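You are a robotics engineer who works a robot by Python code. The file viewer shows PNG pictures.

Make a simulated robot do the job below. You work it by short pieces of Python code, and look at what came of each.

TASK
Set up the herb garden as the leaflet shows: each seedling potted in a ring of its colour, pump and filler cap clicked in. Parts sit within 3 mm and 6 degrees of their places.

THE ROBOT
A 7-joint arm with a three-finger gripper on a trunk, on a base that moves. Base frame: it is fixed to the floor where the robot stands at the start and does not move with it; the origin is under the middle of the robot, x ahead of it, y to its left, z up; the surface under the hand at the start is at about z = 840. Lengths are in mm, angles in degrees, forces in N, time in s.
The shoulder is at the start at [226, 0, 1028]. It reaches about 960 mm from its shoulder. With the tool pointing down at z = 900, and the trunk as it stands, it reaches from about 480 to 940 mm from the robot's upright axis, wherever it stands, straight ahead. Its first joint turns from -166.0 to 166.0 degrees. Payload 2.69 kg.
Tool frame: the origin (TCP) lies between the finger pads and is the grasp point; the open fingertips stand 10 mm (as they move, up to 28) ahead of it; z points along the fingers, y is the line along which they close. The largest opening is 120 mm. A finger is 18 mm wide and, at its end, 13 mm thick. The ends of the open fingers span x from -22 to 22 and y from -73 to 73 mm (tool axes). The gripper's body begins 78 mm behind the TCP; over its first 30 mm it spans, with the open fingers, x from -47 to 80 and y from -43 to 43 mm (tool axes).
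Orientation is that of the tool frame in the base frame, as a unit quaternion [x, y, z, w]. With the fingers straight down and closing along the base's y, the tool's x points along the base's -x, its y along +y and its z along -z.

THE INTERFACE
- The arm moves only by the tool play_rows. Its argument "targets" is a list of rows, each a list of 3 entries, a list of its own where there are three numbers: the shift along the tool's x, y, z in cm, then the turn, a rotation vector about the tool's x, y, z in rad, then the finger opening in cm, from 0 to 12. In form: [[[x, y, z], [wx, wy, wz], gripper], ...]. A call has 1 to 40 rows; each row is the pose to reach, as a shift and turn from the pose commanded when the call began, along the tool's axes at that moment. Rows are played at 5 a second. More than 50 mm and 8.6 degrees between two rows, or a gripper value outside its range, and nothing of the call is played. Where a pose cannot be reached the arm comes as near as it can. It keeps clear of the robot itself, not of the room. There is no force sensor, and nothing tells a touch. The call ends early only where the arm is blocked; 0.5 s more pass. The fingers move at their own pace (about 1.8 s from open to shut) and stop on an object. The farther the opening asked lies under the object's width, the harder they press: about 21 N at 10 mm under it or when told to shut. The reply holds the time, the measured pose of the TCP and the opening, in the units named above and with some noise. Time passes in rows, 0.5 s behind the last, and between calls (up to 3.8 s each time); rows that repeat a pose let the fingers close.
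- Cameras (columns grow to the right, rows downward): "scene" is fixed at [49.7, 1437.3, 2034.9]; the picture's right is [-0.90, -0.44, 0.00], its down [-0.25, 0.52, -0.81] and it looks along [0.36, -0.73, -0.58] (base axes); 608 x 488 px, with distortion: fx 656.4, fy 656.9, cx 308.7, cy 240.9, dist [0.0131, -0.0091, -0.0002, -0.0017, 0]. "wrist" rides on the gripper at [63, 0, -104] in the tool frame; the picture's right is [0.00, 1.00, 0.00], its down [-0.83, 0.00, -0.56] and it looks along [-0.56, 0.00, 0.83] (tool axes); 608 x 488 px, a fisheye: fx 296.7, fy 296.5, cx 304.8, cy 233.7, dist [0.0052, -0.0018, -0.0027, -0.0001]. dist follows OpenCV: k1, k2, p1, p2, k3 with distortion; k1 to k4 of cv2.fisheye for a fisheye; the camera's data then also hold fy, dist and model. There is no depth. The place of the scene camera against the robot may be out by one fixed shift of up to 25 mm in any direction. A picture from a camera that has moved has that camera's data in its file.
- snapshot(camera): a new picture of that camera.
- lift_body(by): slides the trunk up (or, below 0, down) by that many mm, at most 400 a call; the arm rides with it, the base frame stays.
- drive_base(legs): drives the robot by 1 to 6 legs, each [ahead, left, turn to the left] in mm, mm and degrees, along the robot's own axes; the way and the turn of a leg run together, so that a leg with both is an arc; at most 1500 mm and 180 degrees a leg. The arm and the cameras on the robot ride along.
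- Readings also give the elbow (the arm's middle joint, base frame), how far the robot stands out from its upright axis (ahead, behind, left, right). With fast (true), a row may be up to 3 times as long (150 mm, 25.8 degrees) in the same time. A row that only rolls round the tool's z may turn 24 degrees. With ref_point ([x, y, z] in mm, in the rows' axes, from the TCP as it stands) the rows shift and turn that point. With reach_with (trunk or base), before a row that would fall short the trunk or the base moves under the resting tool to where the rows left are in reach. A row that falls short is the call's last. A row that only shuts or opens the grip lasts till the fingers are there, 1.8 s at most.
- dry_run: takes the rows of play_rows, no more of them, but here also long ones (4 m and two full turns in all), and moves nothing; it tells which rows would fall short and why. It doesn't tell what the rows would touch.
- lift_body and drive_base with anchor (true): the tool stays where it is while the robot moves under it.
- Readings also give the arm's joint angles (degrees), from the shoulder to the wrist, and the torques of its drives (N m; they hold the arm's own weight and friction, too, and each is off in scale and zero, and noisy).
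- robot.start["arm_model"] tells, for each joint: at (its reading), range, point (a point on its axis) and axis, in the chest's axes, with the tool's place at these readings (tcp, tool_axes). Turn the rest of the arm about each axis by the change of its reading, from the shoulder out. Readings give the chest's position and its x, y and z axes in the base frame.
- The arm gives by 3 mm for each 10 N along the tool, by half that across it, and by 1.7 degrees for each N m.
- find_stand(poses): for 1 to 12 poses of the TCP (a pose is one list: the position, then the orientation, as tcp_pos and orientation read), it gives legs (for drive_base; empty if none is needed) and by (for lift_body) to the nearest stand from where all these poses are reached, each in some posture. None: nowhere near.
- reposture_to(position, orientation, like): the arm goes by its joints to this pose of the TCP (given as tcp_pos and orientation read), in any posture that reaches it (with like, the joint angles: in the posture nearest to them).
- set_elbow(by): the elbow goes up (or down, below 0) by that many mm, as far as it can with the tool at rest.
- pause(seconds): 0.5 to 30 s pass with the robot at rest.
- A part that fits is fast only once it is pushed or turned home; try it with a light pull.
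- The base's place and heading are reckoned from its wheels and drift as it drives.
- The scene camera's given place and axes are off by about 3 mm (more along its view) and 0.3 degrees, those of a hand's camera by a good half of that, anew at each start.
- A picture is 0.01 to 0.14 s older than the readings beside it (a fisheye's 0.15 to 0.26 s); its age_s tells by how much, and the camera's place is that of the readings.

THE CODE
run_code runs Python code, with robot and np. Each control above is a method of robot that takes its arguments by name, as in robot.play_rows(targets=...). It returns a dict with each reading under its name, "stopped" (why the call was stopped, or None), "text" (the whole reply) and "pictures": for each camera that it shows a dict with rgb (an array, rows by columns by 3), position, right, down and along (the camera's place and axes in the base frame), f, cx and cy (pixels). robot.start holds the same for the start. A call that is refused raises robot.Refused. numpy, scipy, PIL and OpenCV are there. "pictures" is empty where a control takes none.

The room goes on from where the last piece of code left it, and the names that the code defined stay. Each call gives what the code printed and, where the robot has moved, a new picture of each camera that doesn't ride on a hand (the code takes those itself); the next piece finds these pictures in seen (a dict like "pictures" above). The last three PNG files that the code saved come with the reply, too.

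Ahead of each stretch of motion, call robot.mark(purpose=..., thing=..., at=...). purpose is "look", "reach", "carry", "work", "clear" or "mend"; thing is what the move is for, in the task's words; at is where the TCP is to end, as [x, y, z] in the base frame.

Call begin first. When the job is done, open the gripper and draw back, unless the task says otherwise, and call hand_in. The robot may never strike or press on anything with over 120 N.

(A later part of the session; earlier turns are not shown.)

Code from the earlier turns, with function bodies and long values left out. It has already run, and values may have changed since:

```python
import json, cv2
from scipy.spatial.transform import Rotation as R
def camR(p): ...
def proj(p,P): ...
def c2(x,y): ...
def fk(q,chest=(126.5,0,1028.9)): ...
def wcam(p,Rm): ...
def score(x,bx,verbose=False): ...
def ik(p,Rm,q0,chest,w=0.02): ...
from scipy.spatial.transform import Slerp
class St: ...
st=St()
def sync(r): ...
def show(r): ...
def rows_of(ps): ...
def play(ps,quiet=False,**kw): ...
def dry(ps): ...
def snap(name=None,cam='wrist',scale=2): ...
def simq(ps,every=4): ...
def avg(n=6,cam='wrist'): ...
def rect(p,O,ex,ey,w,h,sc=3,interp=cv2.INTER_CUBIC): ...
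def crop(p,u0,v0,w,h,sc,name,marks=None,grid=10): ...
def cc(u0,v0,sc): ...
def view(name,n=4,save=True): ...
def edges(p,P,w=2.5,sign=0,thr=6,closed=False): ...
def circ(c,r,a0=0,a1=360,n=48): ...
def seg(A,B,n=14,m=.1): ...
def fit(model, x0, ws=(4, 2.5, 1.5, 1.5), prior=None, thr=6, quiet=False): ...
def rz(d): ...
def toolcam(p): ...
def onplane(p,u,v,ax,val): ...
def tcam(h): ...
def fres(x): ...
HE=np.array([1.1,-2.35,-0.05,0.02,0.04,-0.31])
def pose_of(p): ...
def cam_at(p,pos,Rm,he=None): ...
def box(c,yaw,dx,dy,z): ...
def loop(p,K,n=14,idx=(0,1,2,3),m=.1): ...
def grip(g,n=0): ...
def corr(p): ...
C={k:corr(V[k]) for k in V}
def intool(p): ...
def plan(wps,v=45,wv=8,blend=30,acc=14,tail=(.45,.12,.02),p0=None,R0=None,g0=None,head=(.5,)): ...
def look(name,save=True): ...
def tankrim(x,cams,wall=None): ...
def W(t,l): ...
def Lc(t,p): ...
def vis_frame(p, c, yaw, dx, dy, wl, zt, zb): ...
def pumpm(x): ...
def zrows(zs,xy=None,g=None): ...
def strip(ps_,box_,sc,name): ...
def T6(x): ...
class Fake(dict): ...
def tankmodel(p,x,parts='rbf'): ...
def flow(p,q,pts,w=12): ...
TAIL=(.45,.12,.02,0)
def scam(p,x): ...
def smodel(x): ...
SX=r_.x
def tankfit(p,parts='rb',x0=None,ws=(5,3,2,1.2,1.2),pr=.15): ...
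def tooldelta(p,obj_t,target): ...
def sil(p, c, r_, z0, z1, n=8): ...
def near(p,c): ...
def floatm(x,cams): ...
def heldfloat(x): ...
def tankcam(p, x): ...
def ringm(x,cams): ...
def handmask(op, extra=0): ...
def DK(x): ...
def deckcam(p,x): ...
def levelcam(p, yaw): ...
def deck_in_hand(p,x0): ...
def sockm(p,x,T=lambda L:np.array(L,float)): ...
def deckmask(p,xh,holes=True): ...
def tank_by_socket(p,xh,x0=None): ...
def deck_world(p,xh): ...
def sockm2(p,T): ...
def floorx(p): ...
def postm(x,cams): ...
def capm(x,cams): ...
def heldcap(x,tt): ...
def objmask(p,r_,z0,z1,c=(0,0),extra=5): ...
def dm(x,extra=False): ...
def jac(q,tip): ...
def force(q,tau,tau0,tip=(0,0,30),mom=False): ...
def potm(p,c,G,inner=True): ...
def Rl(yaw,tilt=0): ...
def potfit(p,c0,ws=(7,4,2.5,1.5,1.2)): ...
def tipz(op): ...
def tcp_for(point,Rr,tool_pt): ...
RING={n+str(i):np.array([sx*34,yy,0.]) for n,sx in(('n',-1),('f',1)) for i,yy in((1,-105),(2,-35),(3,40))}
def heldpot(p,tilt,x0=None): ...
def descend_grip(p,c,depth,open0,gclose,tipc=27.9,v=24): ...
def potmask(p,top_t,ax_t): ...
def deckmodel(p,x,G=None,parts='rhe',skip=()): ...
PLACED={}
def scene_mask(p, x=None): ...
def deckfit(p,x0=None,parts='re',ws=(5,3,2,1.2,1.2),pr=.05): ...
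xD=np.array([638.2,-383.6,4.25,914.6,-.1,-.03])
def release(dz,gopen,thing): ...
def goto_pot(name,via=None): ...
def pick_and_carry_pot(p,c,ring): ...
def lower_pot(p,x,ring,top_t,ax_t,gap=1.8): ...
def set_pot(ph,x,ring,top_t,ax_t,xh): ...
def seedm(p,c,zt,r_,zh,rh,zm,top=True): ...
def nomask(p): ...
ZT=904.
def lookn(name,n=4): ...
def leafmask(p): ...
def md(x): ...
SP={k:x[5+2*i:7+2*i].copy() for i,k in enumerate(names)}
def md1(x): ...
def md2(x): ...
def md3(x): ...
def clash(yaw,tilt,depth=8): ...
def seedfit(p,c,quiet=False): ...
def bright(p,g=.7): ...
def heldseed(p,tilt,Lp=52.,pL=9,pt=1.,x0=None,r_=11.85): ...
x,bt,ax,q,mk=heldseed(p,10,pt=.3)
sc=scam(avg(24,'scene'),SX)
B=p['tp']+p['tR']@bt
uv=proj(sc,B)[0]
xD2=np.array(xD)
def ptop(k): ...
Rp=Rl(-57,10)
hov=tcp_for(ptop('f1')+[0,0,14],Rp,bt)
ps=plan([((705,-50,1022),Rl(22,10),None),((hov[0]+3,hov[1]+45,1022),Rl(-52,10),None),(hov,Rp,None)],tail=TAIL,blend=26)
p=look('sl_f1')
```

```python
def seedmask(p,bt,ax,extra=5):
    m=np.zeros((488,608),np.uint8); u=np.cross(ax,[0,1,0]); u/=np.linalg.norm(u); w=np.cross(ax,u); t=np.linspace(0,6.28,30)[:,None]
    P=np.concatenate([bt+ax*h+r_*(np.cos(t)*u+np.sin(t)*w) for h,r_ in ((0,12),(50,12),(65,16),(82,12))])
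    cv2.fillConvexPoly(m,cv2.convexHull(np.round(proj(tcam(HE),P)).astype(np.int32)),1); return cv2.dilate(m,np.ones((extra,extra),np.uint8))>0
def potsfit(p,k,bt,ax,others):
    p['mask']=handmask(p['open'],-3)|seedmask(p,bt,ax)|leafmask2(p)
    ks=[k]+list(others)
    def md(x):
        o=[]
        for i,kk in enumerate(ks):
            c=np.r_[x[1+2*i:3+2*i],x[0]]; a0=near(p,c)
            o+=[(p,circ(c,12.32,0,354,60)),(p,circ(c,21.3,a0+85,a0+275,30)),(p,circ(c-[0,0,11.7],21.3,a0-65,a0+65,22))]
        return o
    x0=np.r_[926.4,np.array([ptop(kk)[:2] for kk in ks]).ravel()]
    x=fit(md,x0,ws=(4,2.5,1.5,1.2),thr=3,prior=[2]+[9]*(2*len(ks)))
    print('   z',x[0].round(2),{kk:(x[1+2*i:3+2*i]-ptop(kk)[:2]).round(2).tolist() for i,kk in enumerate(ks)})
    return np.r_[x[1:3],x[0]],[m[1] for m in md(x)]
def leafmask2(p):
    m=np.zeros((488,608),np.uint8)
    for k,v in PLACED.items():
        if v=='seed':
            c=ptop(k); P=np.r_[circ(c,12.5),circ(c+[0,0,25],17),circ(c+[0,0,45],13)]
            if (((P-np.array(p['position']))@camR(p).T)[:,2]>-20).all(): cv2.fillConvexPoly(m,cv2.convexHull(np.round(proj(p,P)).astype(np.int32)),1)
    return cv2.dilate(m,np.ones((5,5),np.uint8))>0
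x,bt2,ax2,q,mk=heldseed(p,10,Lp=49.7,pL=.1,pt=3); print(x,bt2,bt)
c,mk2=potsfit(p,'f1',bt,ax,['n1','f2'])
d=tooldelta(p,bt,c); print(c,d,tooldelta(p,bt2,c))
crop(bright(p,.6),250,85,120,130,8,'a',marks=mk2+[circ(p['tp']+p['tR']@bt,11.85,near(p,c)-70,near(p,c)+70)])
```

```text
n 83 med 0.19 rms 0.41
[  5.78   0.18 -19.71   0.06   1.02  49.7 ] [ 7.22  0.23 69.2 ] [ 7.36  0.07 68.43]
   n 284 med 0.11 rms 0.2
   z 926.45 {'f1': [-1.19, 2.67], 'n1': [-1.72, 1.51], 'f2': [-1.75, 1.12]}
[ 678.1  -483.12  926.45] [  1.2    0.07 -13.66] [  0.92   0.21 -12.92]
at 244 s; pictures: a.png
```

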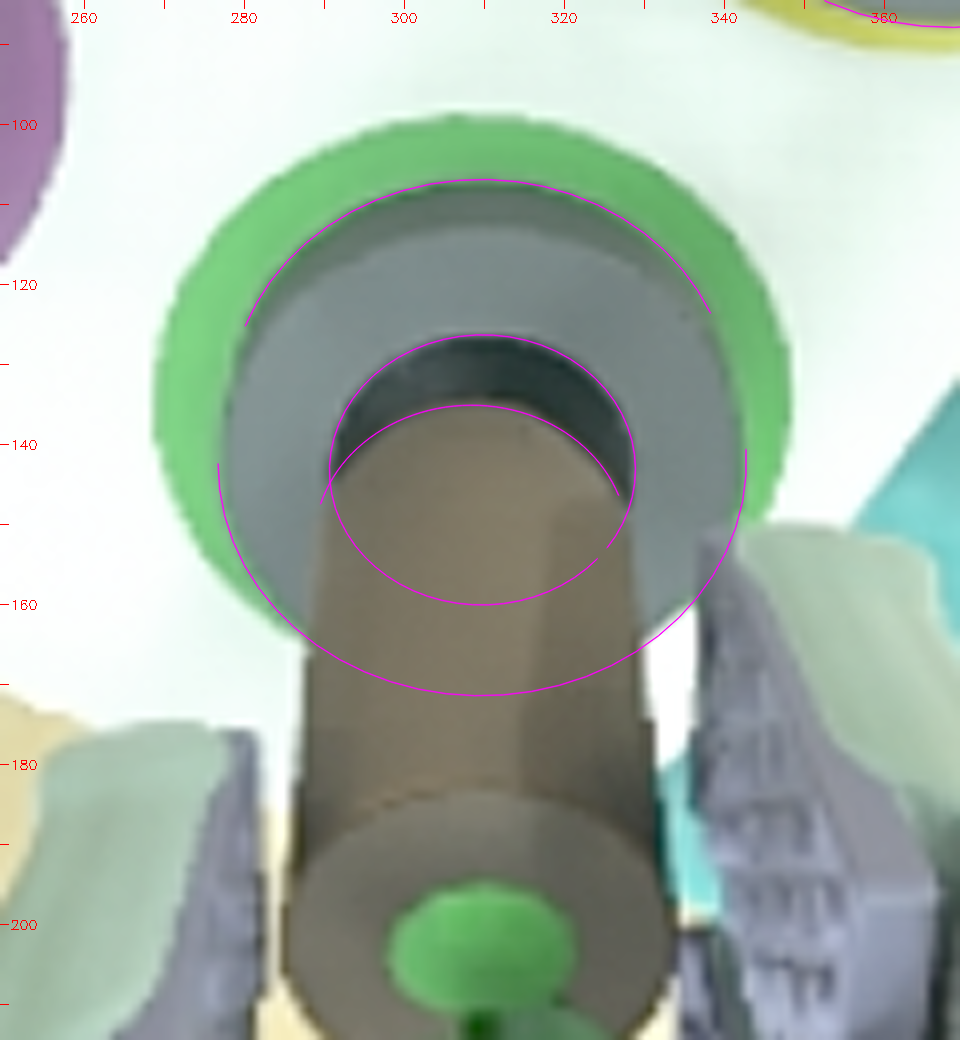

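```python
xy=st.p[:2]+[1.1,0.1]; z0=st.p[2]-13.4; tau0=np.array(st.r['joint torques'])
rows=zrows([z0+11,z0+7.5,z0+4.5,z0+1.5,z0-1.5,z0-5,z0-8.5,z0-10,z0-10,z0-10],xy)
r=play(rows)
p=look('si_f1',save=False)
x,bt2,ax2,q,mk=heldseed(p,10,Lp=49.7,pL=.1,pt=3); print(x)
c,mk2=potsfit(p,'f1',bt,ax,['n1','f2'])
print(tooldelta(p,bt,c), force(r['joint angles'],r['joint torques'],tau0))
crop(bright(p,.6),250,95,120,160,6,'a',marks=mk2)
```

```text
t 245.8 tcp [678.0, -482.7, 985.9] err [ 0.19 -0.86  0.03] rot [-0.01  0.09  0.06] open 27.3 stopped None
  q [84.6, 103.8, -81.5, 49.2, 91.2, -96.1, 22.5] tau [0.19, 24.88, 9.05, 2.8, 0.0, 0.26, 0.08] base [90.9, 120.1, 0.2] chest [218.7, 118.3, 1029.7]
si_f1 snap-cmd [-1.25 -0.04  2.2 ] [ 0.07  0.08 -0.02]
   n 74 med 0.22 rms 0.41
[  3.15   0.05 -14.59   0.21  -4.4   49.67]
   n 256 med 0.11 rms 0.22
   z 929.51 {'f1': [-0.0, 0.27], 'n1': [0.23, -0.01], 'f2': [-0.64, 0.07]}
[ 0.24  0.13 10.11] [-0.18  0.35  1.16]
at 246 s; pictures: scene, a.png
```

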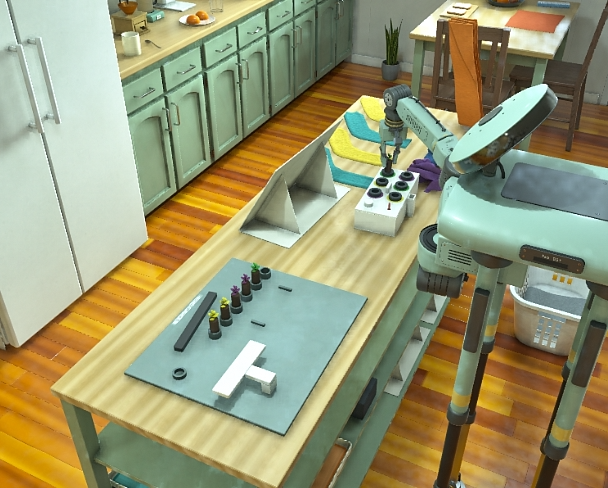

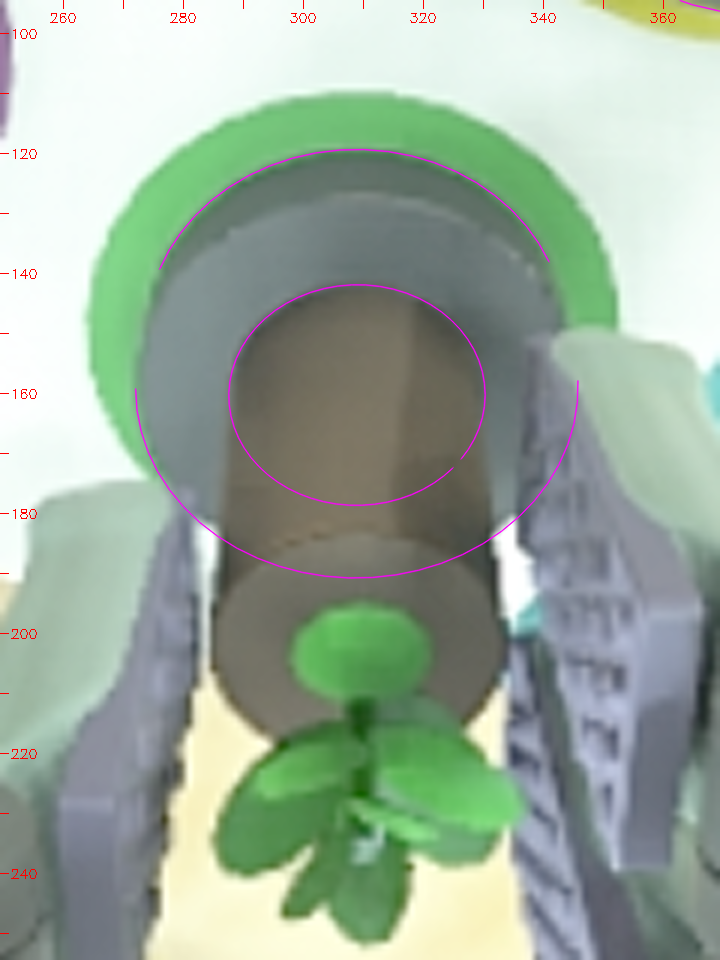

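```python
pref=C['si_f1']
rows=zrows([z0-14,z0-20,z0-27,z0-32,z0-35,z0-36.8,z0-37,z0-37,z0-37],st.p[:2]+[.15,.1])
r=play(rows)
p=look('sj_f1',save=False)
def topfit(p,tilt,x0):
    q=cam_at(p,np.zeros(3),Rl(0,tilt).as_matrix()); q['mask']=handmask(p['open'],-4)|leafmask(p)
    return fit(lambda x:[(q,circ(x,11.85,60,300,40))],x0,ws=(4,2.5,1.5,1.2),thr=2,prior=[9,9,9],quiet=True)
def shift(p,p2,bx=(285,192,335,250)):
    a=p['lin'][bx[1]:bx[3],bx[0]:bx[2]]; b=p2['lin'][bx[1]:bx[3],bx[0]:bx[2]]
    f=lambda im:np.float32((im[...,1]-(im[...,0]+im[...,2])/2)/(im.sum(2)+30))
    return np.round(cv2.phaseCorrelate(f(a),f(b))[0],2)
print(shift(C['sl_f1'],pref),shift(pref,p),topfit(pref,10,[4.75,.19,-19]),topfit(p,10,[4.75,.19,-19]))
c,mk2=potsfit(p,'f1',bt,ax,['n1','f2'])
print(tooldelta(p,bt,c), force(r['joint angles'],r['joint torques'],tau0))
crop(bright(p,.6),250,105,120,160,6,'a',marks=mk2)
```

```text
t 247.7 tcp [677.1, -480.1, 960.4] err [-0.86  1.64  1.53] rot [-0.06 -0.01  0.06] open 27.3 stopped None
  q [86.2, 102.6, -83.8, 52.7, 92.2, -93.3, 24.2] tau [0.45, 23.48, 8.8, 2.54, 0.08, 0.12, 0.03] base [90.9, 120.1, 0.2] chest [218.5, 118.5, 1027.2]
sj_f1 snap-cmd [-1.64  2.78  1.34] [ 0. -0. -0.]
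[-0.06  0.02] [ 0.02 -0.07] [  6.52   0.16 -20.57] [  6.28   0.04 -20.22]
   n 238 med 0.12 rms 0.24
   z 927.36 {'f1': [-0.45, 2.63], 'n1': [0.15, 1.92], 'f2': [-0.7, 2.02]}
[-0.06 -0.36 35.82] [-0.4   0.54 -0.48]
at 248 s; pictures: scene, a.png
```

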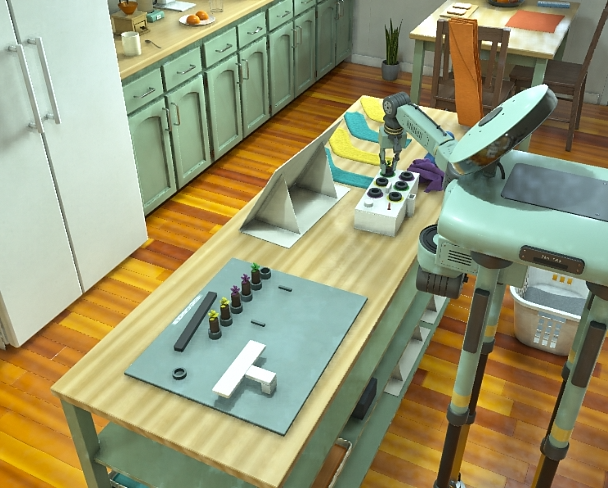

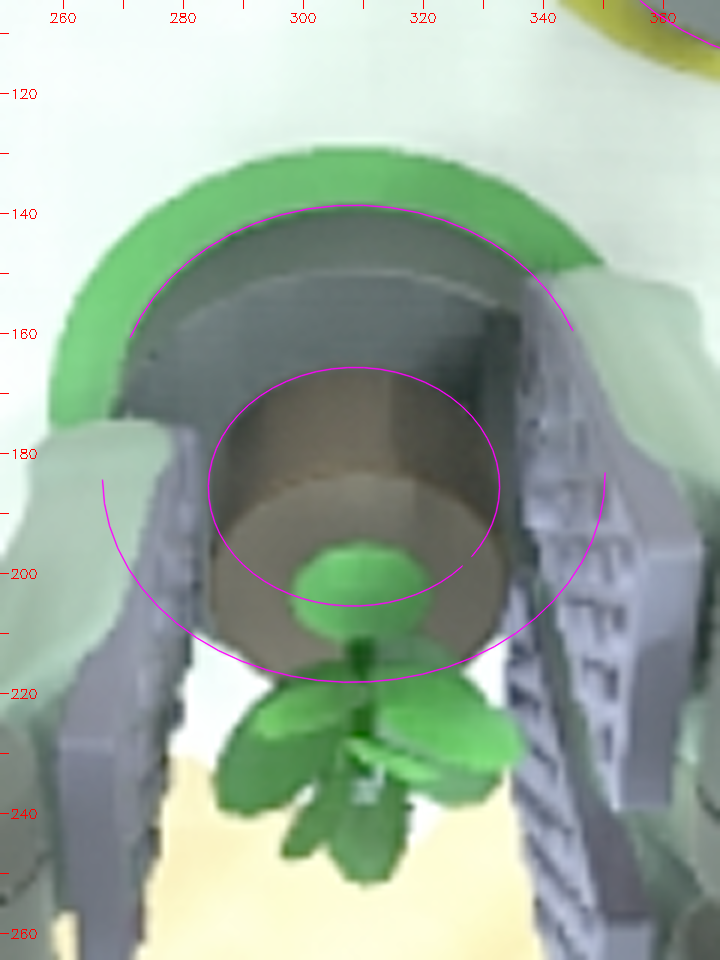

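```python
release(1.0,42,'green seedling'); r=grip(42,0)
p2=look('sr_f1',save=False)
print(shift(p,p2),topfit(p2,10,[5.5,.1,-20]))
c2,mk2=potsfit(p2,'f1',bt,ax,['n1','f2']); print(tooldelta(p2,bt,c2))
crop(bright(p2,.6),250,105,120,160,6,'a',marks=mk2)
```

```text
t 248.9 tcp [678.1, -480.2, 957.7] err [ 0.14  1.54 -0.17] rot [-0.06 -0.01  0.06] open 41.7 stopped None
  q [86.2, 102.5, -83.8, 52.9, 92.1, -93.2, 24.4] tau [0.53, 24.75, 9.4, 2.23, -0.03, 0.27, 0.04] base [90.9, 120.1, 0.2] chest [218.6, 118.5, 1027.1]
sr_f1 snap-cmd [-0.09  2.84  1.42] [ 0.03 -0.14  0.03]
[-1.17  3.14] [  4.91  -0.64 -16.37]
   n 243 med 0.15 rms 0.27
   z 928.58 {'f1': [0.52, 2.5], 'n1': [0.92, 1.61], 'f2': [-0.03, 1.61]}
[-0.82 -0.57 37.96]
at 249 s; pictures: scene, a.png
```

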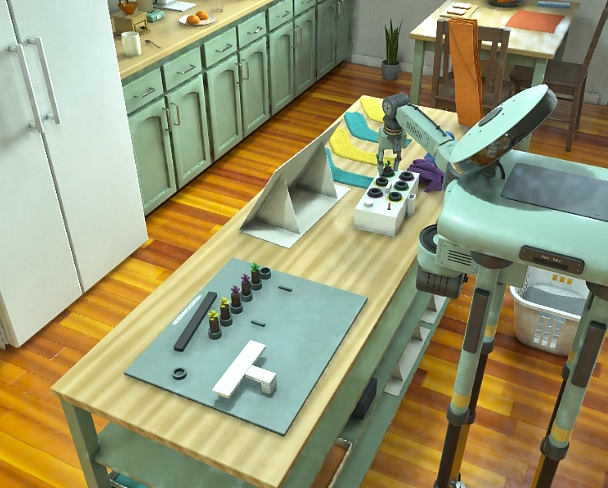

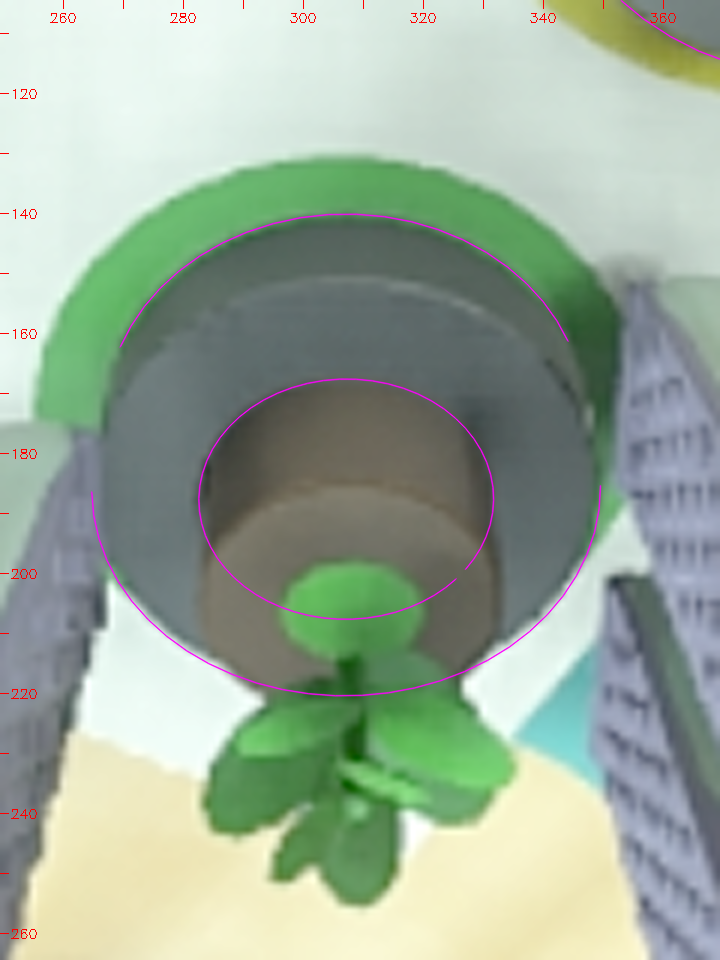

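```python
PLACED['f1']='seed'
SP={k:v+[.5,-.5] for k,v in SP.items()}
def goto_seed(k,yaw,lean,via_yaw=None,zup=1010):
    Rg=Rl(yaw,lean); hov=tcp_for([*SP[k],ZT+42],Rg,[0,0,28.1])
    robot.mark(purpose='reach',thing={'g':'green','p':'purple','y':'yellow'}[k[0]]+' seedling',at=[float(a) for a in hov-[0,0,50]])
    Rv=Slerp([0,1],R.concatenate([st.R,Rg]))
    a=np.array([st.p[0],st.p[1],zup]); b=np.array([700,-60,1018.]); c_=hov+[-12,-30,32]
    f=np.linalg.norm(b-a)/(np.linalg.norm(b-a)+np.linalg.norm(c_-b))
    ps=plan([(a,None,None),(b,Rv(f),42),(c_,Rg,42),(hov,Rg,42)],tail=TAIL,blend=16)
    t=dry(ps); print(t)
    if 'every row' not in t: return
    play(ps); p=look('s_'+k,save=False)
    c,mk=seedfit(p,[*SP[k],904.3]); print(c,c[:2]-SP[k],tooldelta(p,[0,0,28.1],c-[0,0,7.5]))
    crop(bright(p),200,70,220,200,4,'a',marks=mk); return p,c
p,c=goto_seed('p1',60,5)
```

```text
every row is in reach
t 254.0 tcp [821.0, 235.0, 974.7] err [-0.2   0.75  0.71] rot [-0.32 -0.09  0.05] open 41.7 stopped None
  q [39.3, 106.8, -78.5, 96.4, 108.1, -94.2, 0.2] tau [0.47, 17.1, 11.18, 0.63, 0.07, 0.21, 0.03] base [90.9, 120.1, 0.2] chest [219.2, 116.9, 1030.2]
s_p1 snap-cmd [-1.8  -0.26 -0.35] [-0.32 -0.01 -0.05]
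   n 63 med 0.2 rms 0.4
[821.03 236.05 905.8 ] [-1.39 -0.32] [  0.41   0.09 -47.35]
at 254 s; pictures: scene, a.png
```

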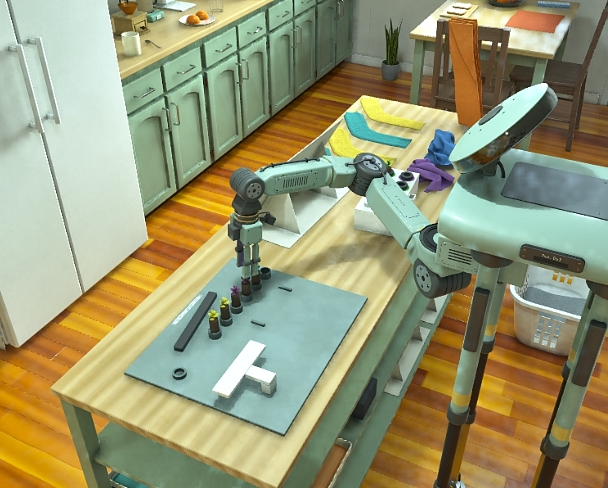

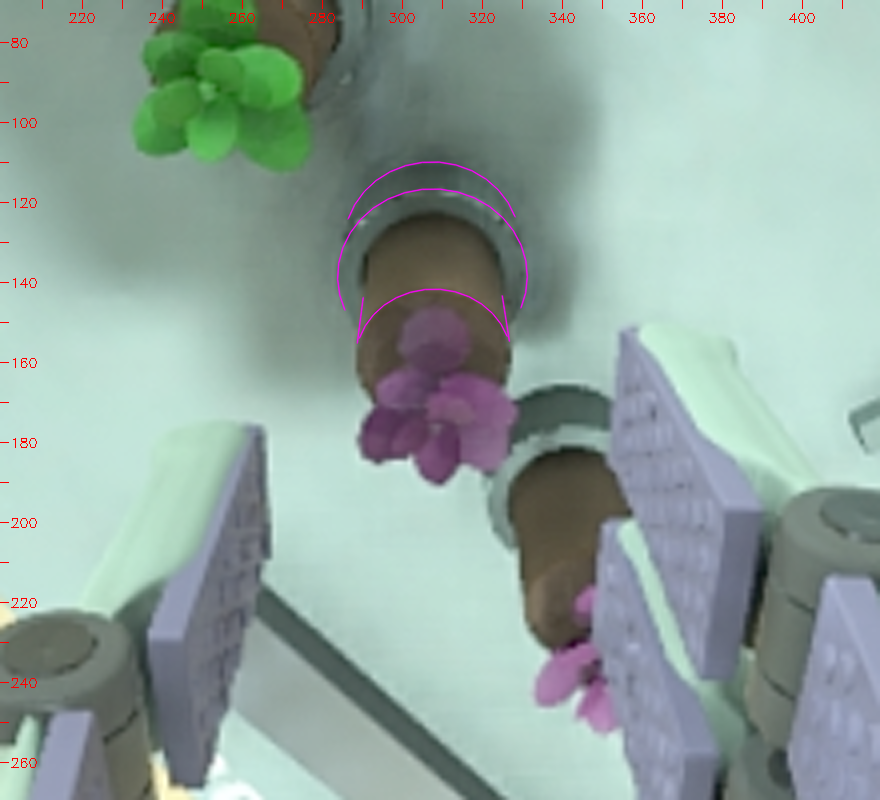

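```python
COL={'g':'green','p':'purple','y':'yellow'}
def pick_carry(p,c,k,ring,yaw,lean,others,gclose=19):
    tgt=st.p+tooldelta(p,[0,0,28.1],np.array(c)-[0,0,7.5])
    ps=plan([((tgt[0],tgt[1],tgt[2]+.6*(st.p[2]-tgt[2])),None,40),(tgt,None,38)],v=22,acc=10,blend=6,tail=(.4,.1)); play(ps,quiet=True)
    r=grip(gclose,1)
    if not 25.5<r['opening']<29.5: print('odd grip'); return
    Rp=Rl(yaw,lean); bt0=Rl(0,lean).inv().apply(Rl(0,lean).apply([0,0,28.1])+[0,0,7.5-49.0])
    hov=tcp_for(ptop(ring)+[0,0,14],Rp,bt0)
    robot.mark(purpose='carry',thing=COL[k[0]]+' seedling',at=[float(a) for a in hov-[0,0,50]])
    Rv=Slerp([0,1],R.concatenate([st.R,Rp])); s=st.p.copy()
    wp=[(s+[0,0,34],None,None),(s+[-45,-25,85],Rv(.1),None),((700,-55,1024),Rv(.55),None),((hov[0]+4,hov[1]+42,1024),Rp,None),(hov,Rp,None)]
    ps=plan(wp,tail=TAIL,blend=12,head=(.5,.8))
    t=dry(ps); print(t)
    if 'every row' not in t: return
    play(ps); return measure_seed(ring,lean,others,bt0)
def measure_seed(ring,lean,others,bt0):
    p=look('sl_'+ring,save=False)
    x,bt,ax,q,mk=heldseed(p,lean,Lp=49.7,pL=.05,pt=.4); print('held',x,bt,bt0)
    c,mk2=potsfit(p,ring,bt,ax,others); d=tooldelta(p,bt,c); print('delta',d)
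    cp=p['tp']+p['tR']@bt
    crop(bright(p,.6),250,95,120,160,6,'a',marks=mk2+[circ(cp,11.85,near(p,c)-70,near(p,c)+70),circ(cp-(p['tR']@ax)*-49.7,11.85)])
    return p,bt,ax,c,d
res=pick_carry(p,c,'p1','n1',-30,5,['f1','f2','n2'][1:])
```

```text
t 256.9 tcp [822.6, 235.2, 926.1] err [ 1.    0.86 -0.55] rot [-0.38  0.01  0.05] open 26.6 stopped None
  q [39.7, 103.7, -82.1, 99.2, 104.6, -90.5, 1.2] tau [0.42, 17.77, 11.38, 0.9, 0.08, 0.13, -0.01] base [90.9, 120.1, 0.2] chest [218.8, 117.5, 1027.1]
every row is in reach
t 262.5 tcp [607.2, -489.1, 1008.5] err [-2.15  0.51 -1.56] rot [ 0.04  0.01 -0.05] open 26.6 stopped None
  q [89.5, 104.8, -78.4, 46.6, 94.2, -103.4, -10.7] tau [0.43, 24.24, 8.56, 2.61, 0.21, 0.12, -0.02] base [90.9, 120.1, 0.2] chest [217.3, 117.4, 1030.0]
sl_n1 snap-cmd [-2.91  1.52  0.73] [ 0.   -0.11 -0.15]
   n 76 med 0.25 rms 0.38
held [  2.28   0.31 -20.16   0.38  -0.47  49.7 ] [ 3.41  0.64 69.82] [ 3.62  0.   69.44]
   n 274 med 0.11 rms 0.23
   z 928.26 {'n1': [-2.09, 0.7], 'f2': [-2.72, 0.8], 'n2': [-1.36, 0.37]}
delta [  0.16  -1.25 -12.69]
at 262 s; pictures: scene, a.png
```

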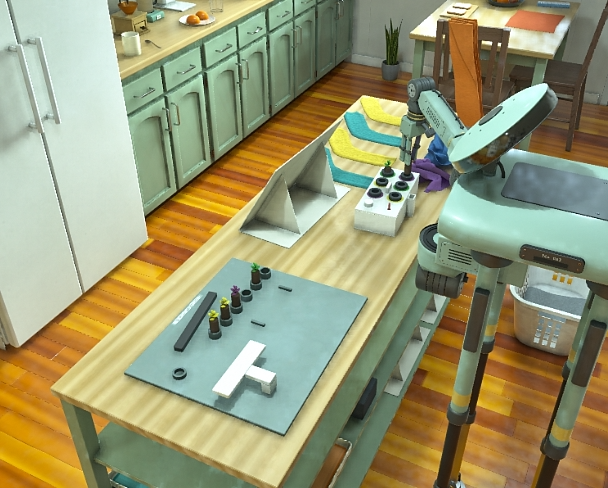

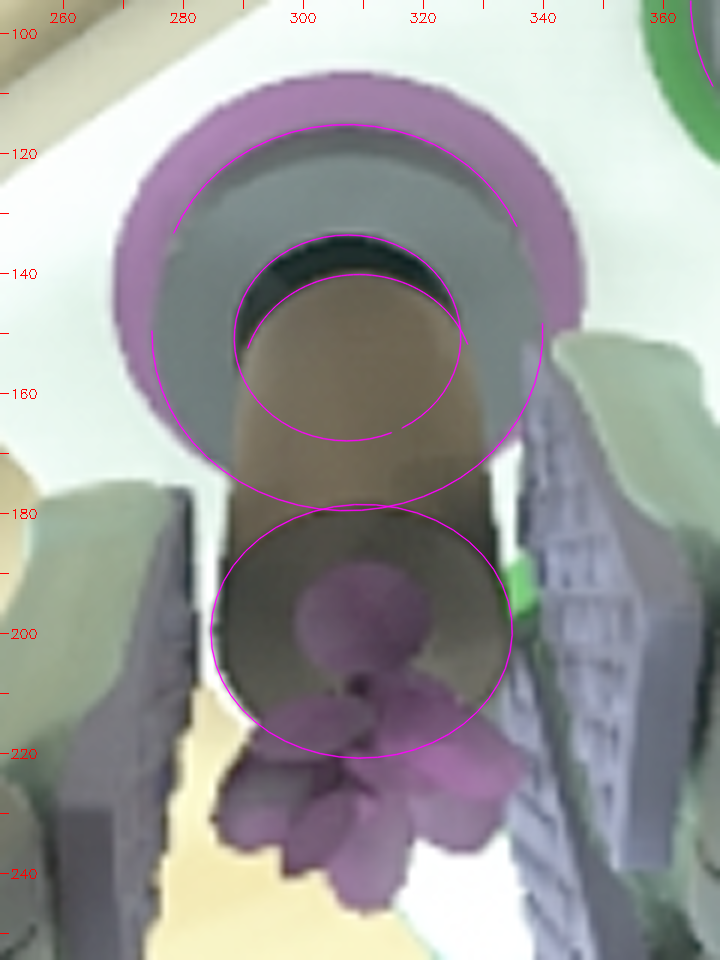

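```python
def insert_seed(res,ring,others,depth=36.2):
    p,bt,ax,c,d=res
    xy=st.p[:2]+d[:2]; z0=st.p[2]+d[2]; tau0=np.array(st.r['joint torques'])
    zs=[z0+a for a in (10.5,7.5,4.5,1.5,-1.5,-5,-10,-17,-24,-30,-34,-depth+.3,-depth,-depth,-depth)]
    r=play(zrows(zs,xy))
    p2=look('sj_'+ring,save=False)
    c2,mk2=potsfit(p2,ring,bt,ax,others); dd=tooldelta(p2,bt,c2); sh=shift2(p,p2)
    print('depth',dd,'slip px',sh,'force',force(r['joint angles'],r['joint torques'],tau0))
    crop(bright(p2,.6),250,105,120,160,6,'a',marks=mk2); return dd,sh
def shift2(p,p2,bx=(288,190,332,246)):
    f=lambda im:np.float32(im.max(2)-im.min(2))/np.float32(im.sum(2)+30)
    a=f(p['lin'][bx[1]:bx[3],bx[0]:bx[2]]); b=f(p2['lin'][bx[1]-8:bx[3]+8,bx[0]-8:bx[2]+8])
    m=cv2.matchTemplate(b,a,cv2.TM_CCOEFF_NORMED); j,i=np.unravel_index(m.argmax(),m.shape); return (i-8,j-8,round(float(m.max()),2))
dd,sh=insert_seed(res,'n1',['f2','n2'])
```

```text
t 265.5 tcp [608.2, -488.4, 963.3] err [-1.31  2.46  2.13] rot [ 0.01 -0.11 -0.04] open 26.6 stopped None
  q [92.1, 100.2, -78.4, 52.5, 92.0, -100.2, -8.2] tau [0.84, 23.83, 8.63, 2.99, 0.06, 0.05, 0.02] base [90.9, 120.1, 0.2] chest [217.3, 117.4, 1030.0]
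sj_n1 snap-cmd [-2.29  0.89  0.23] [-0.03 -0.09  0.01]
   n 237 med 0.14 rms 0.26
   z 926.56 {'n1': [-1.38, 0.15], 'f2': [-1.08, 0.36], 'n2': [0.25, -0.25]}
depth [ 0.12  0.12 35.  ] slip px (np.int64(-1), np.int64(-1), 0.64) force [-0.43 -0.18 -0.27]
at 266 s; pictures: scene, a.png
```

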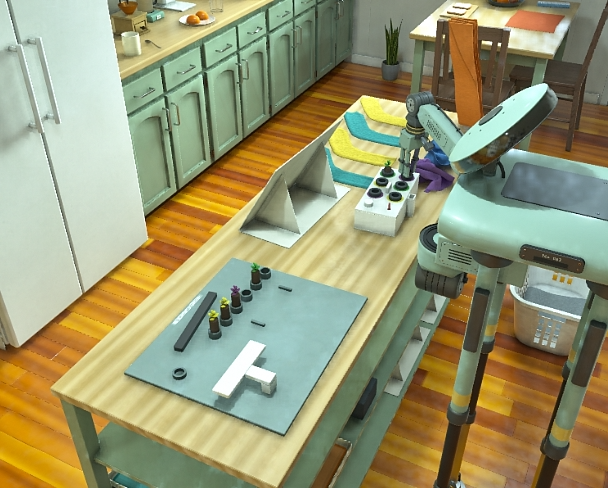

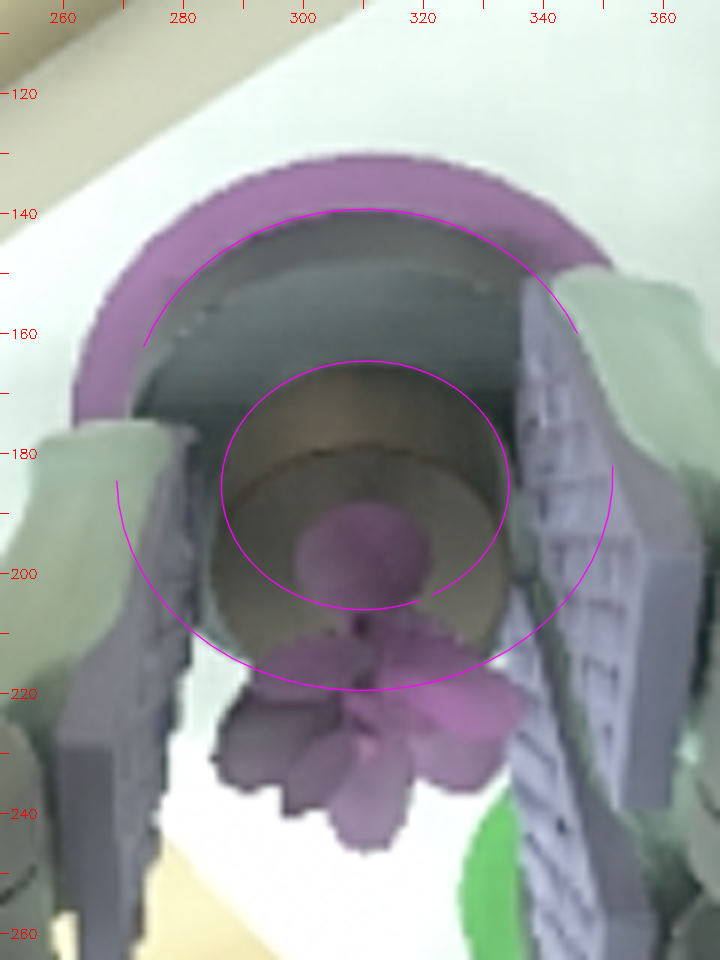

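```python
release(1.0,42,'purple seedling'); PLACED['n1']='seed'
p,c=goto_seed('y1',62,0)
```

```text
every row is in reach
t 272.1 tcp [819.4, 347.6, 973.2] err [-1.26  1.48 -0.9 ] rot [-0.14 -0.22 -0.15] open 41.6 stopped None
  q [20.3, 110.7, -85.5, 84.8, 110.0, -96.0, 4.6] tau [0.73, 18.98, 11.0, 0.45, 0.04, 0.09, 0.06] base [90.9, 120.1, 0.2] chest [220.3, 118.1, 1028.4]
s_y1 snap-cmd [-0.66  0.78  0.17] [-0.21 -0.15 -0.43]
   n 62 med 0.29 rms 0.46
[820.06 347.43 904.82] [-0.59  1.31] [  0.     0.63 -48.86]
at 272 s; pictures: scene, a.png
```

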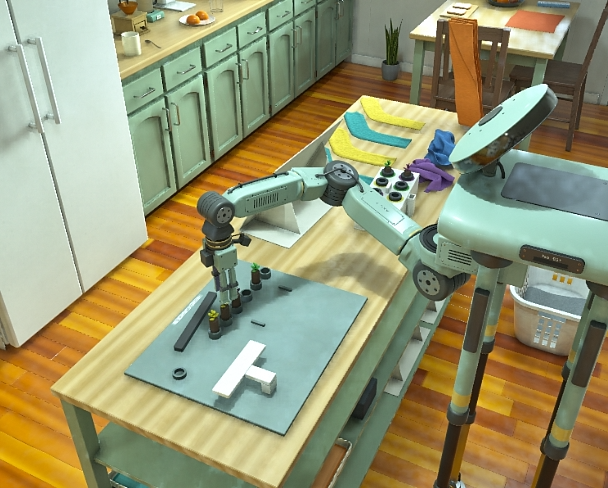

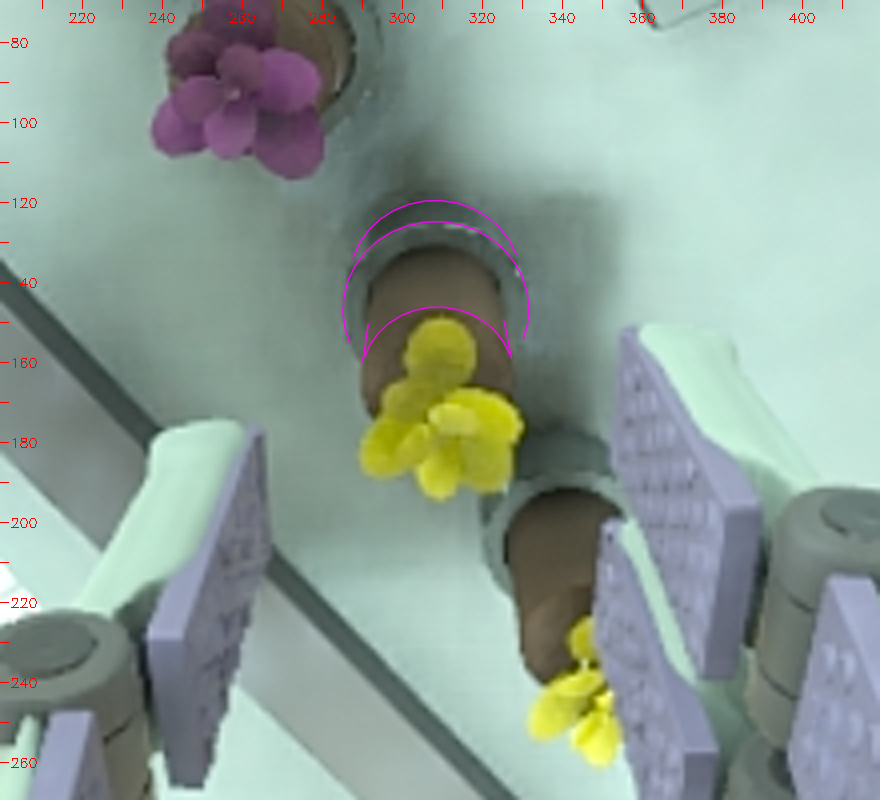

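```python
res=pick_carry(p,c,'y1','f2',-12,0,['n2','f3','n3'])
```

```text
t 274.7 tcp [820.3, 348.0, 923.4] err [-0.36  1.26 -1.84] rot [-0.2  -0.12  0.01] open 27.0 stopped None
  q [20.9, 107.2, -88.5, 88.1, 106.8, -92.0, 5.8] tau [0.44, 19.27, 11.18, 0.66, 0.1, 0.0, 0.0] base [90.9, 120.1, 0.2] chest [220.3, 118.2, 1028.8]
every row is in reach
t 280.2 tcp [672.9, -415.1, 1009.5] err [-1.2   0.88 -0.58] rot [-0.1   0.13 -0.06] open 27.0 stopped None
  q [84.0, 105.6, -79.4, 53.4, 96.5, -107.7, -16.1] tau [0.66, 23.61, 9.17, 2.41, 0.09, -0.01, 0.01] base [90.9, 120.1, 0.2] chest [220.3, 118.1, 1028.6]
sl_f2 snap-cmd [-1.09  2.47 -0.29] [-0.04  0.21 -0.01]
   n 71 med 0.18 rms 0.39
held [ -0.22   0.04 -17.06   0.63  -0.09  49.7 ] [ 0.14  0.59 66.76] [ 0.   0.  69.6]
   n 384 med 0.12 rms 0.29
   z 927.59 {'f2': [-0.67, 1.11], 'n2': [0.81, 0.46], 'f3': [0.73, 0.38], 'n3': [0.76, 1.19]}
delta [  0.68  -1.92 -15.44]
at 280 s; pictures: scene, a.png
```

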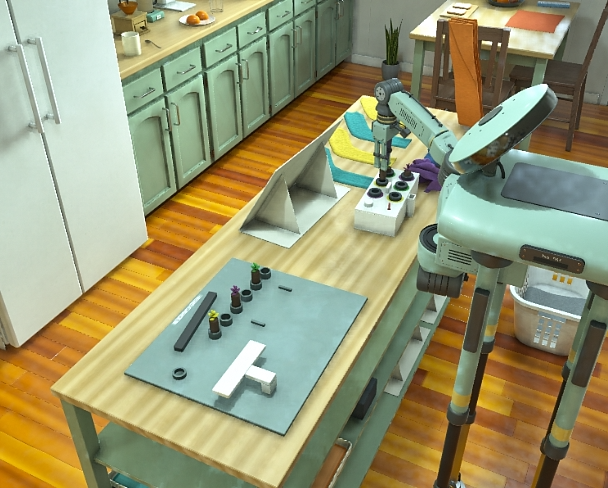

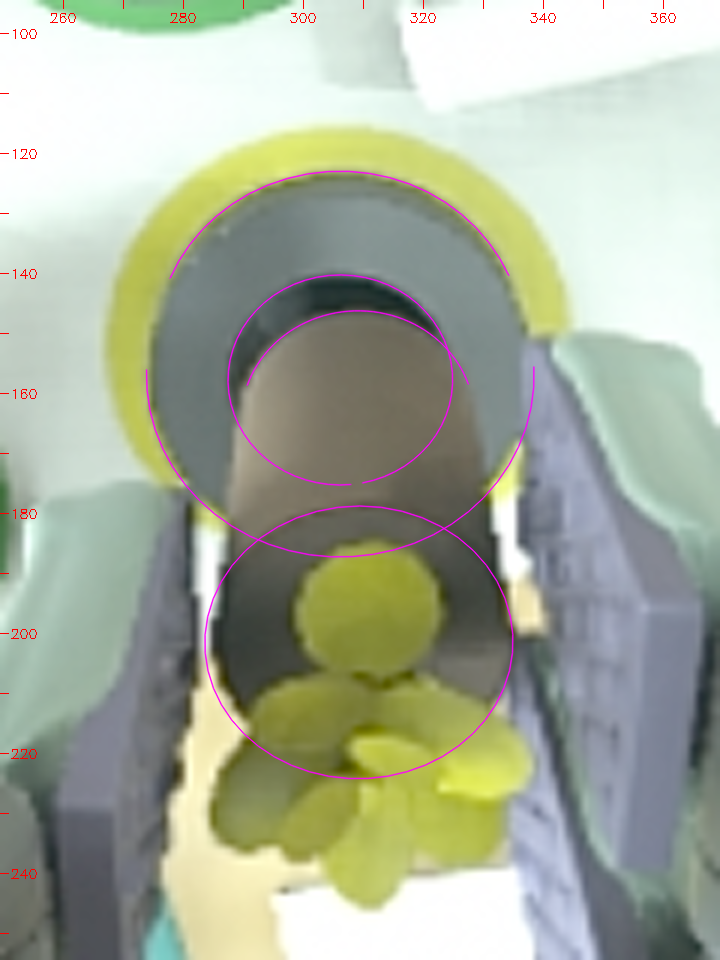

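```python
def heldseed(p,tilt,Lp=49.7,pL=.05,pt=.4,x0=None,r_=11.85,pz=.12):
    q=cam_at(p,np.zeros(3),Rl(0,tilt).as_matrix()); q['mask']=handmask(p['open'],-4)|leafmask(p)
    def md(x):
        T=lambda L:np.array(L,float)@R.from_rotvec(np.radians([x[3],x[4],0])).as_matrix().T+x[:3]
        loc={'position':q['position']-x[:3]}
        return [(q,T(circ([0,0,0],r_,60,300,30))),(q,T(circ([0,0,-x[5]],r_,112,248,22)))]+[(q,T(s[1])) for s in sil(loc,[0,0],r_,-x[5]+3,-2,18)]
    if x0 is None: x0=np.r_[Rl(0,tilt).apply([0,0,28.1])+[0,0,8.3],0,0,Lp]
    x=fit(md,x0,ws=(4,2.5,1.5,1.2),thr=2.5,prior=[99,99,pz,2,pt,pL])
    M=Rl(0,tilt).inv(); ax=R.from_rotvec(np.radians([x[3],x[4],0])).apply([0,0,1])
    return x,M.apply(x[:3]-ax*x[5]),M.apply(ax),q,[m[1] for m in md(x)]
p,bt,ax,c,d=res
x,bt,ax,q,mk=heldseed(p,0); d=tooldelta(p,bt,c); print(x,bt,d)
dd,sh=insert_seed((p,bt,ax,c,d),'f2',['n2','f3','n3'])
```

```text
n 72 med 0.2 rms 0.41
[  0.79   0.23 -19.69   0.43   0.26  49.69] [-0.57  0.6  69.38] [ -0.01  -1.78 -12.81]
t 283.3 tcp [673.5, -417.2, 962.0] err [-0.59  0.57  0.94] rot [-0.1   0.13 -0.06] open 27.0 stopped None
  q [86.1, 101.9, -81.1, 58.1, 95.6, -103.8, -14.3] tau [0.51, 24.25, 9.66, 2.32, 0.07, -0.06, 0.0] base [90.9, 120.1, 0.2] chest [220.3, 118.2, 1028.5]
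sj_f2 snap-cmd [-1.06  1.29  0.41] [-0.07  0.23 -0.19]
   n 338 med 0.12 rms 0.29
   z 927.34 {'f2': [-1.01, 0.44], 'n2': [0.51, 0.53], 'f3': [0.68, 0.27], 'n3': [0.67, 1.25]}
depth [-0.35  0.55 35.25] slip px (np.int64(0), np.int64(0), 0.95) force [-0.14  0.05  1.37]
at 283 s; pictures: scene, a.png
```

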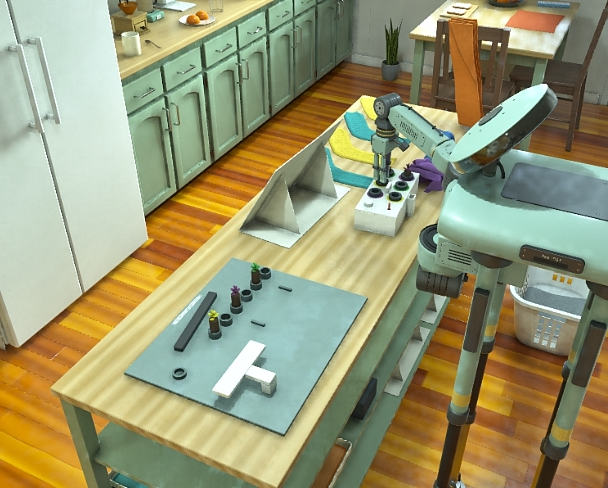

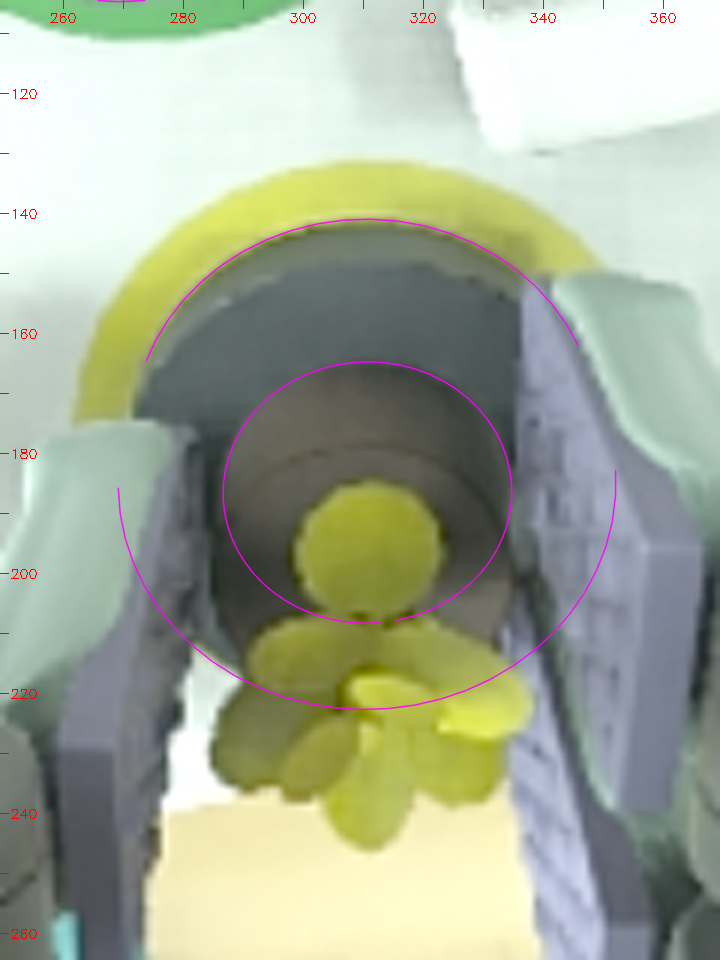

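```python
release(.6,42,'yellow seedling'); PLACED['f2']='seed'
p,c=goto_seed('g2',62,0)
```

```text
every row is in reach
t 288.9 tcp [824.2, 183.9, 972.8] err [ 0.91  2.27 -1.3 ] rot [-0.29 -0.18 -0.15] open 41.5 stopped None
  q [42.9, 108.8, -80.2, 95.0, 109.5, -97.6, -7.0] tau [0.93, 17.43, 11.2, 0.53, 0.09, 0.04, -0.02] base [90.9, 120.1, 0.2] chest [219.3, 118.0, 1028.7]
s_g2 snap-cmd [-0.75  1.28 -0.09] [-0.17 -0.14 -0.18]
   n 65 med 0.26 rms 0.5
[823.33 182.34 904.76] [0.04 0.71] [  0.72  -0.48 -48.65]
at 289 s; pictures: scene, a.png
```

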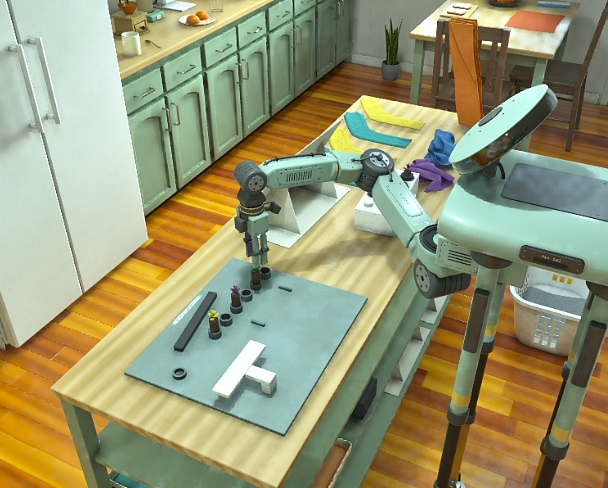

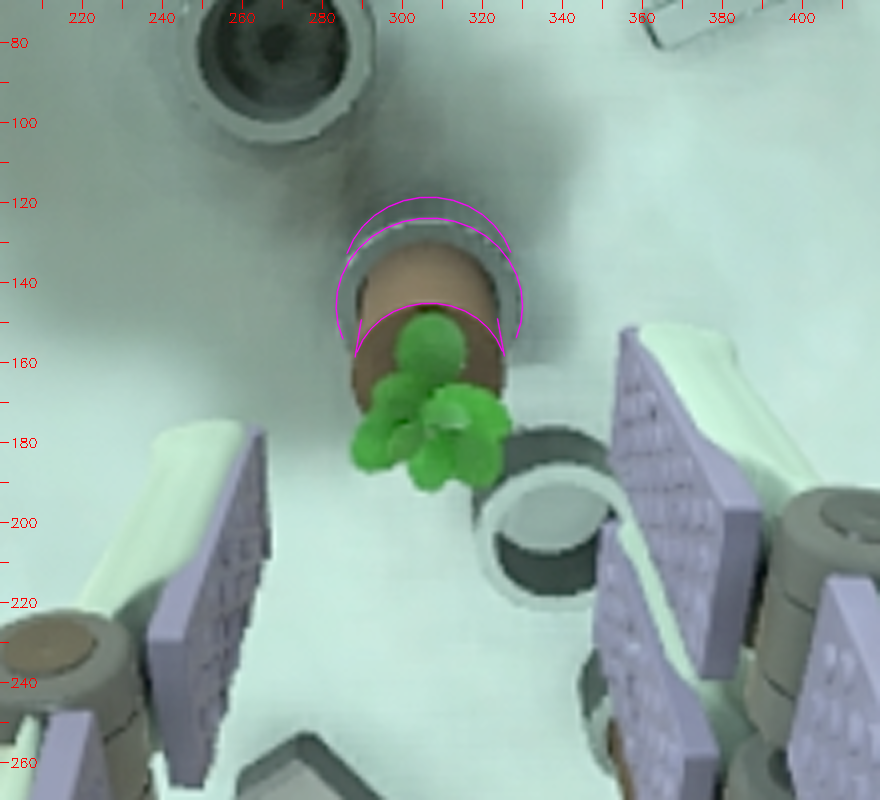

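```python
res=pick_carry(p,c,'g2','n2',8,0,['n3','f3'])
```

```text
t 291.9 tcp [824.5, 182.6, 924.6] err [ 0.48  1.46 -0.85] rot [-0.2  -0.12 -0.15] open 26.6 stopped None
  q [43.5, 105.4, -84.0, 98.0, 105.8, -93.6, -6.1] tau [0.41, 17.71, 11.26, 0.49, 0.09, -0.04, -0.01] base [90.9, 120.1, 0.2] chest [218.0, 119.4, 1028.3]
every row is in reach
t 296.8 tcp [605.6, -421.0, 1011.1] err [-0.69  0.02  1.06] rot [0.23 0.02 0.14] open 26.6 stopped None
  q [95.4, 106.1, -78.8, 64.1, 100.2, -106.7, -36.2] tau [0.7, 22.18, 10.03, 2.07, 0.08, 0.03, 0.05] base [90.9, 120.1, 0.2] chest [219.0, 117.4, 1029.8]
sl_n2 snap-cmd [0.1  0.81 0.76] [ 0.03 -0.09  0.02]
   n 76 med 0.15 rms 0.37
held [  0.82   0.45 -19.69   0.43  -0.19  49.69] [-0.98  0.83 69.38] [ 0.   0.  69.6]
   n 160 med 0.1 rms 0.19
   z 927.63 {'n2': [1.21, -0.0], 'n3': [1.08, 0.84], 'f3': [0.0, 0.0]}
delta [  0.13  -1.8  -13.8 ]
at 297 s; pictures: scene, a.png
```

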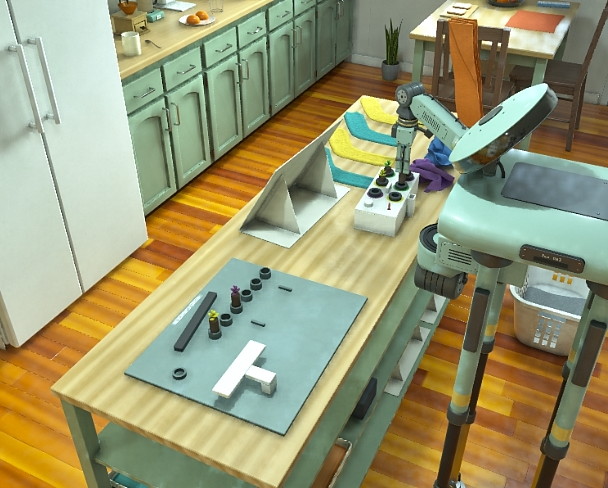

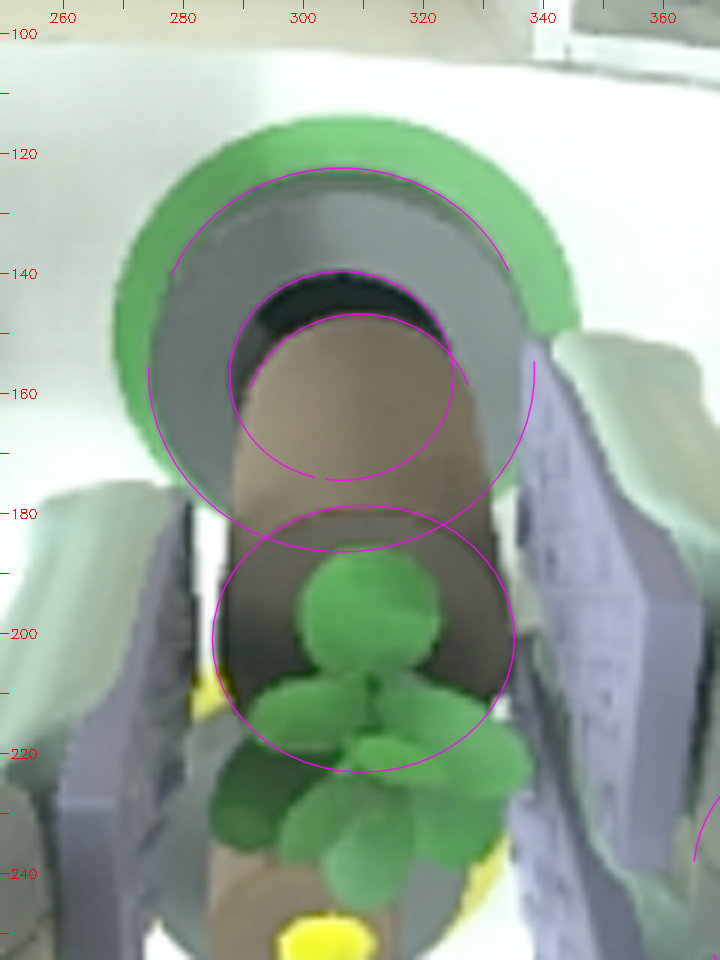

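```python
dd,sh=insert_seed(res,'n2',['n3'],depth=36.6)
```

```text
t 299.9 tcp [606.6, -421.8, 960.4] err [0.18 1.03 0.76] rot [0.11 0.12 0.02] open 26.6 stopped None
  q [97.3, 102.5, -80.9, 68.9, 98.6, -102.7, -34.4] tau [-0.12, 21.33, 9.66, 2.32, 0.3, 0.03, 0.01] base [90.9, 120.1, 0.2] chest [218.4, 118.2, 1028.2]
sj_n2 snap-cmd [-1.24  1.04  1.76] [-0.12 -0.02 -0.17]
   n 110 med 0.15 rms 0.2
   z 927.26 {'n2': [-0.45, -0.07], 'n3': [0.6, 0.78]}
depth [-0.23 -0.11 35.24] slip px (np.int64(0), np.int64(-1), 0.89) force [ 0.47  0.79 -1.47]
at 300 s; pictures: scene, a.png
```

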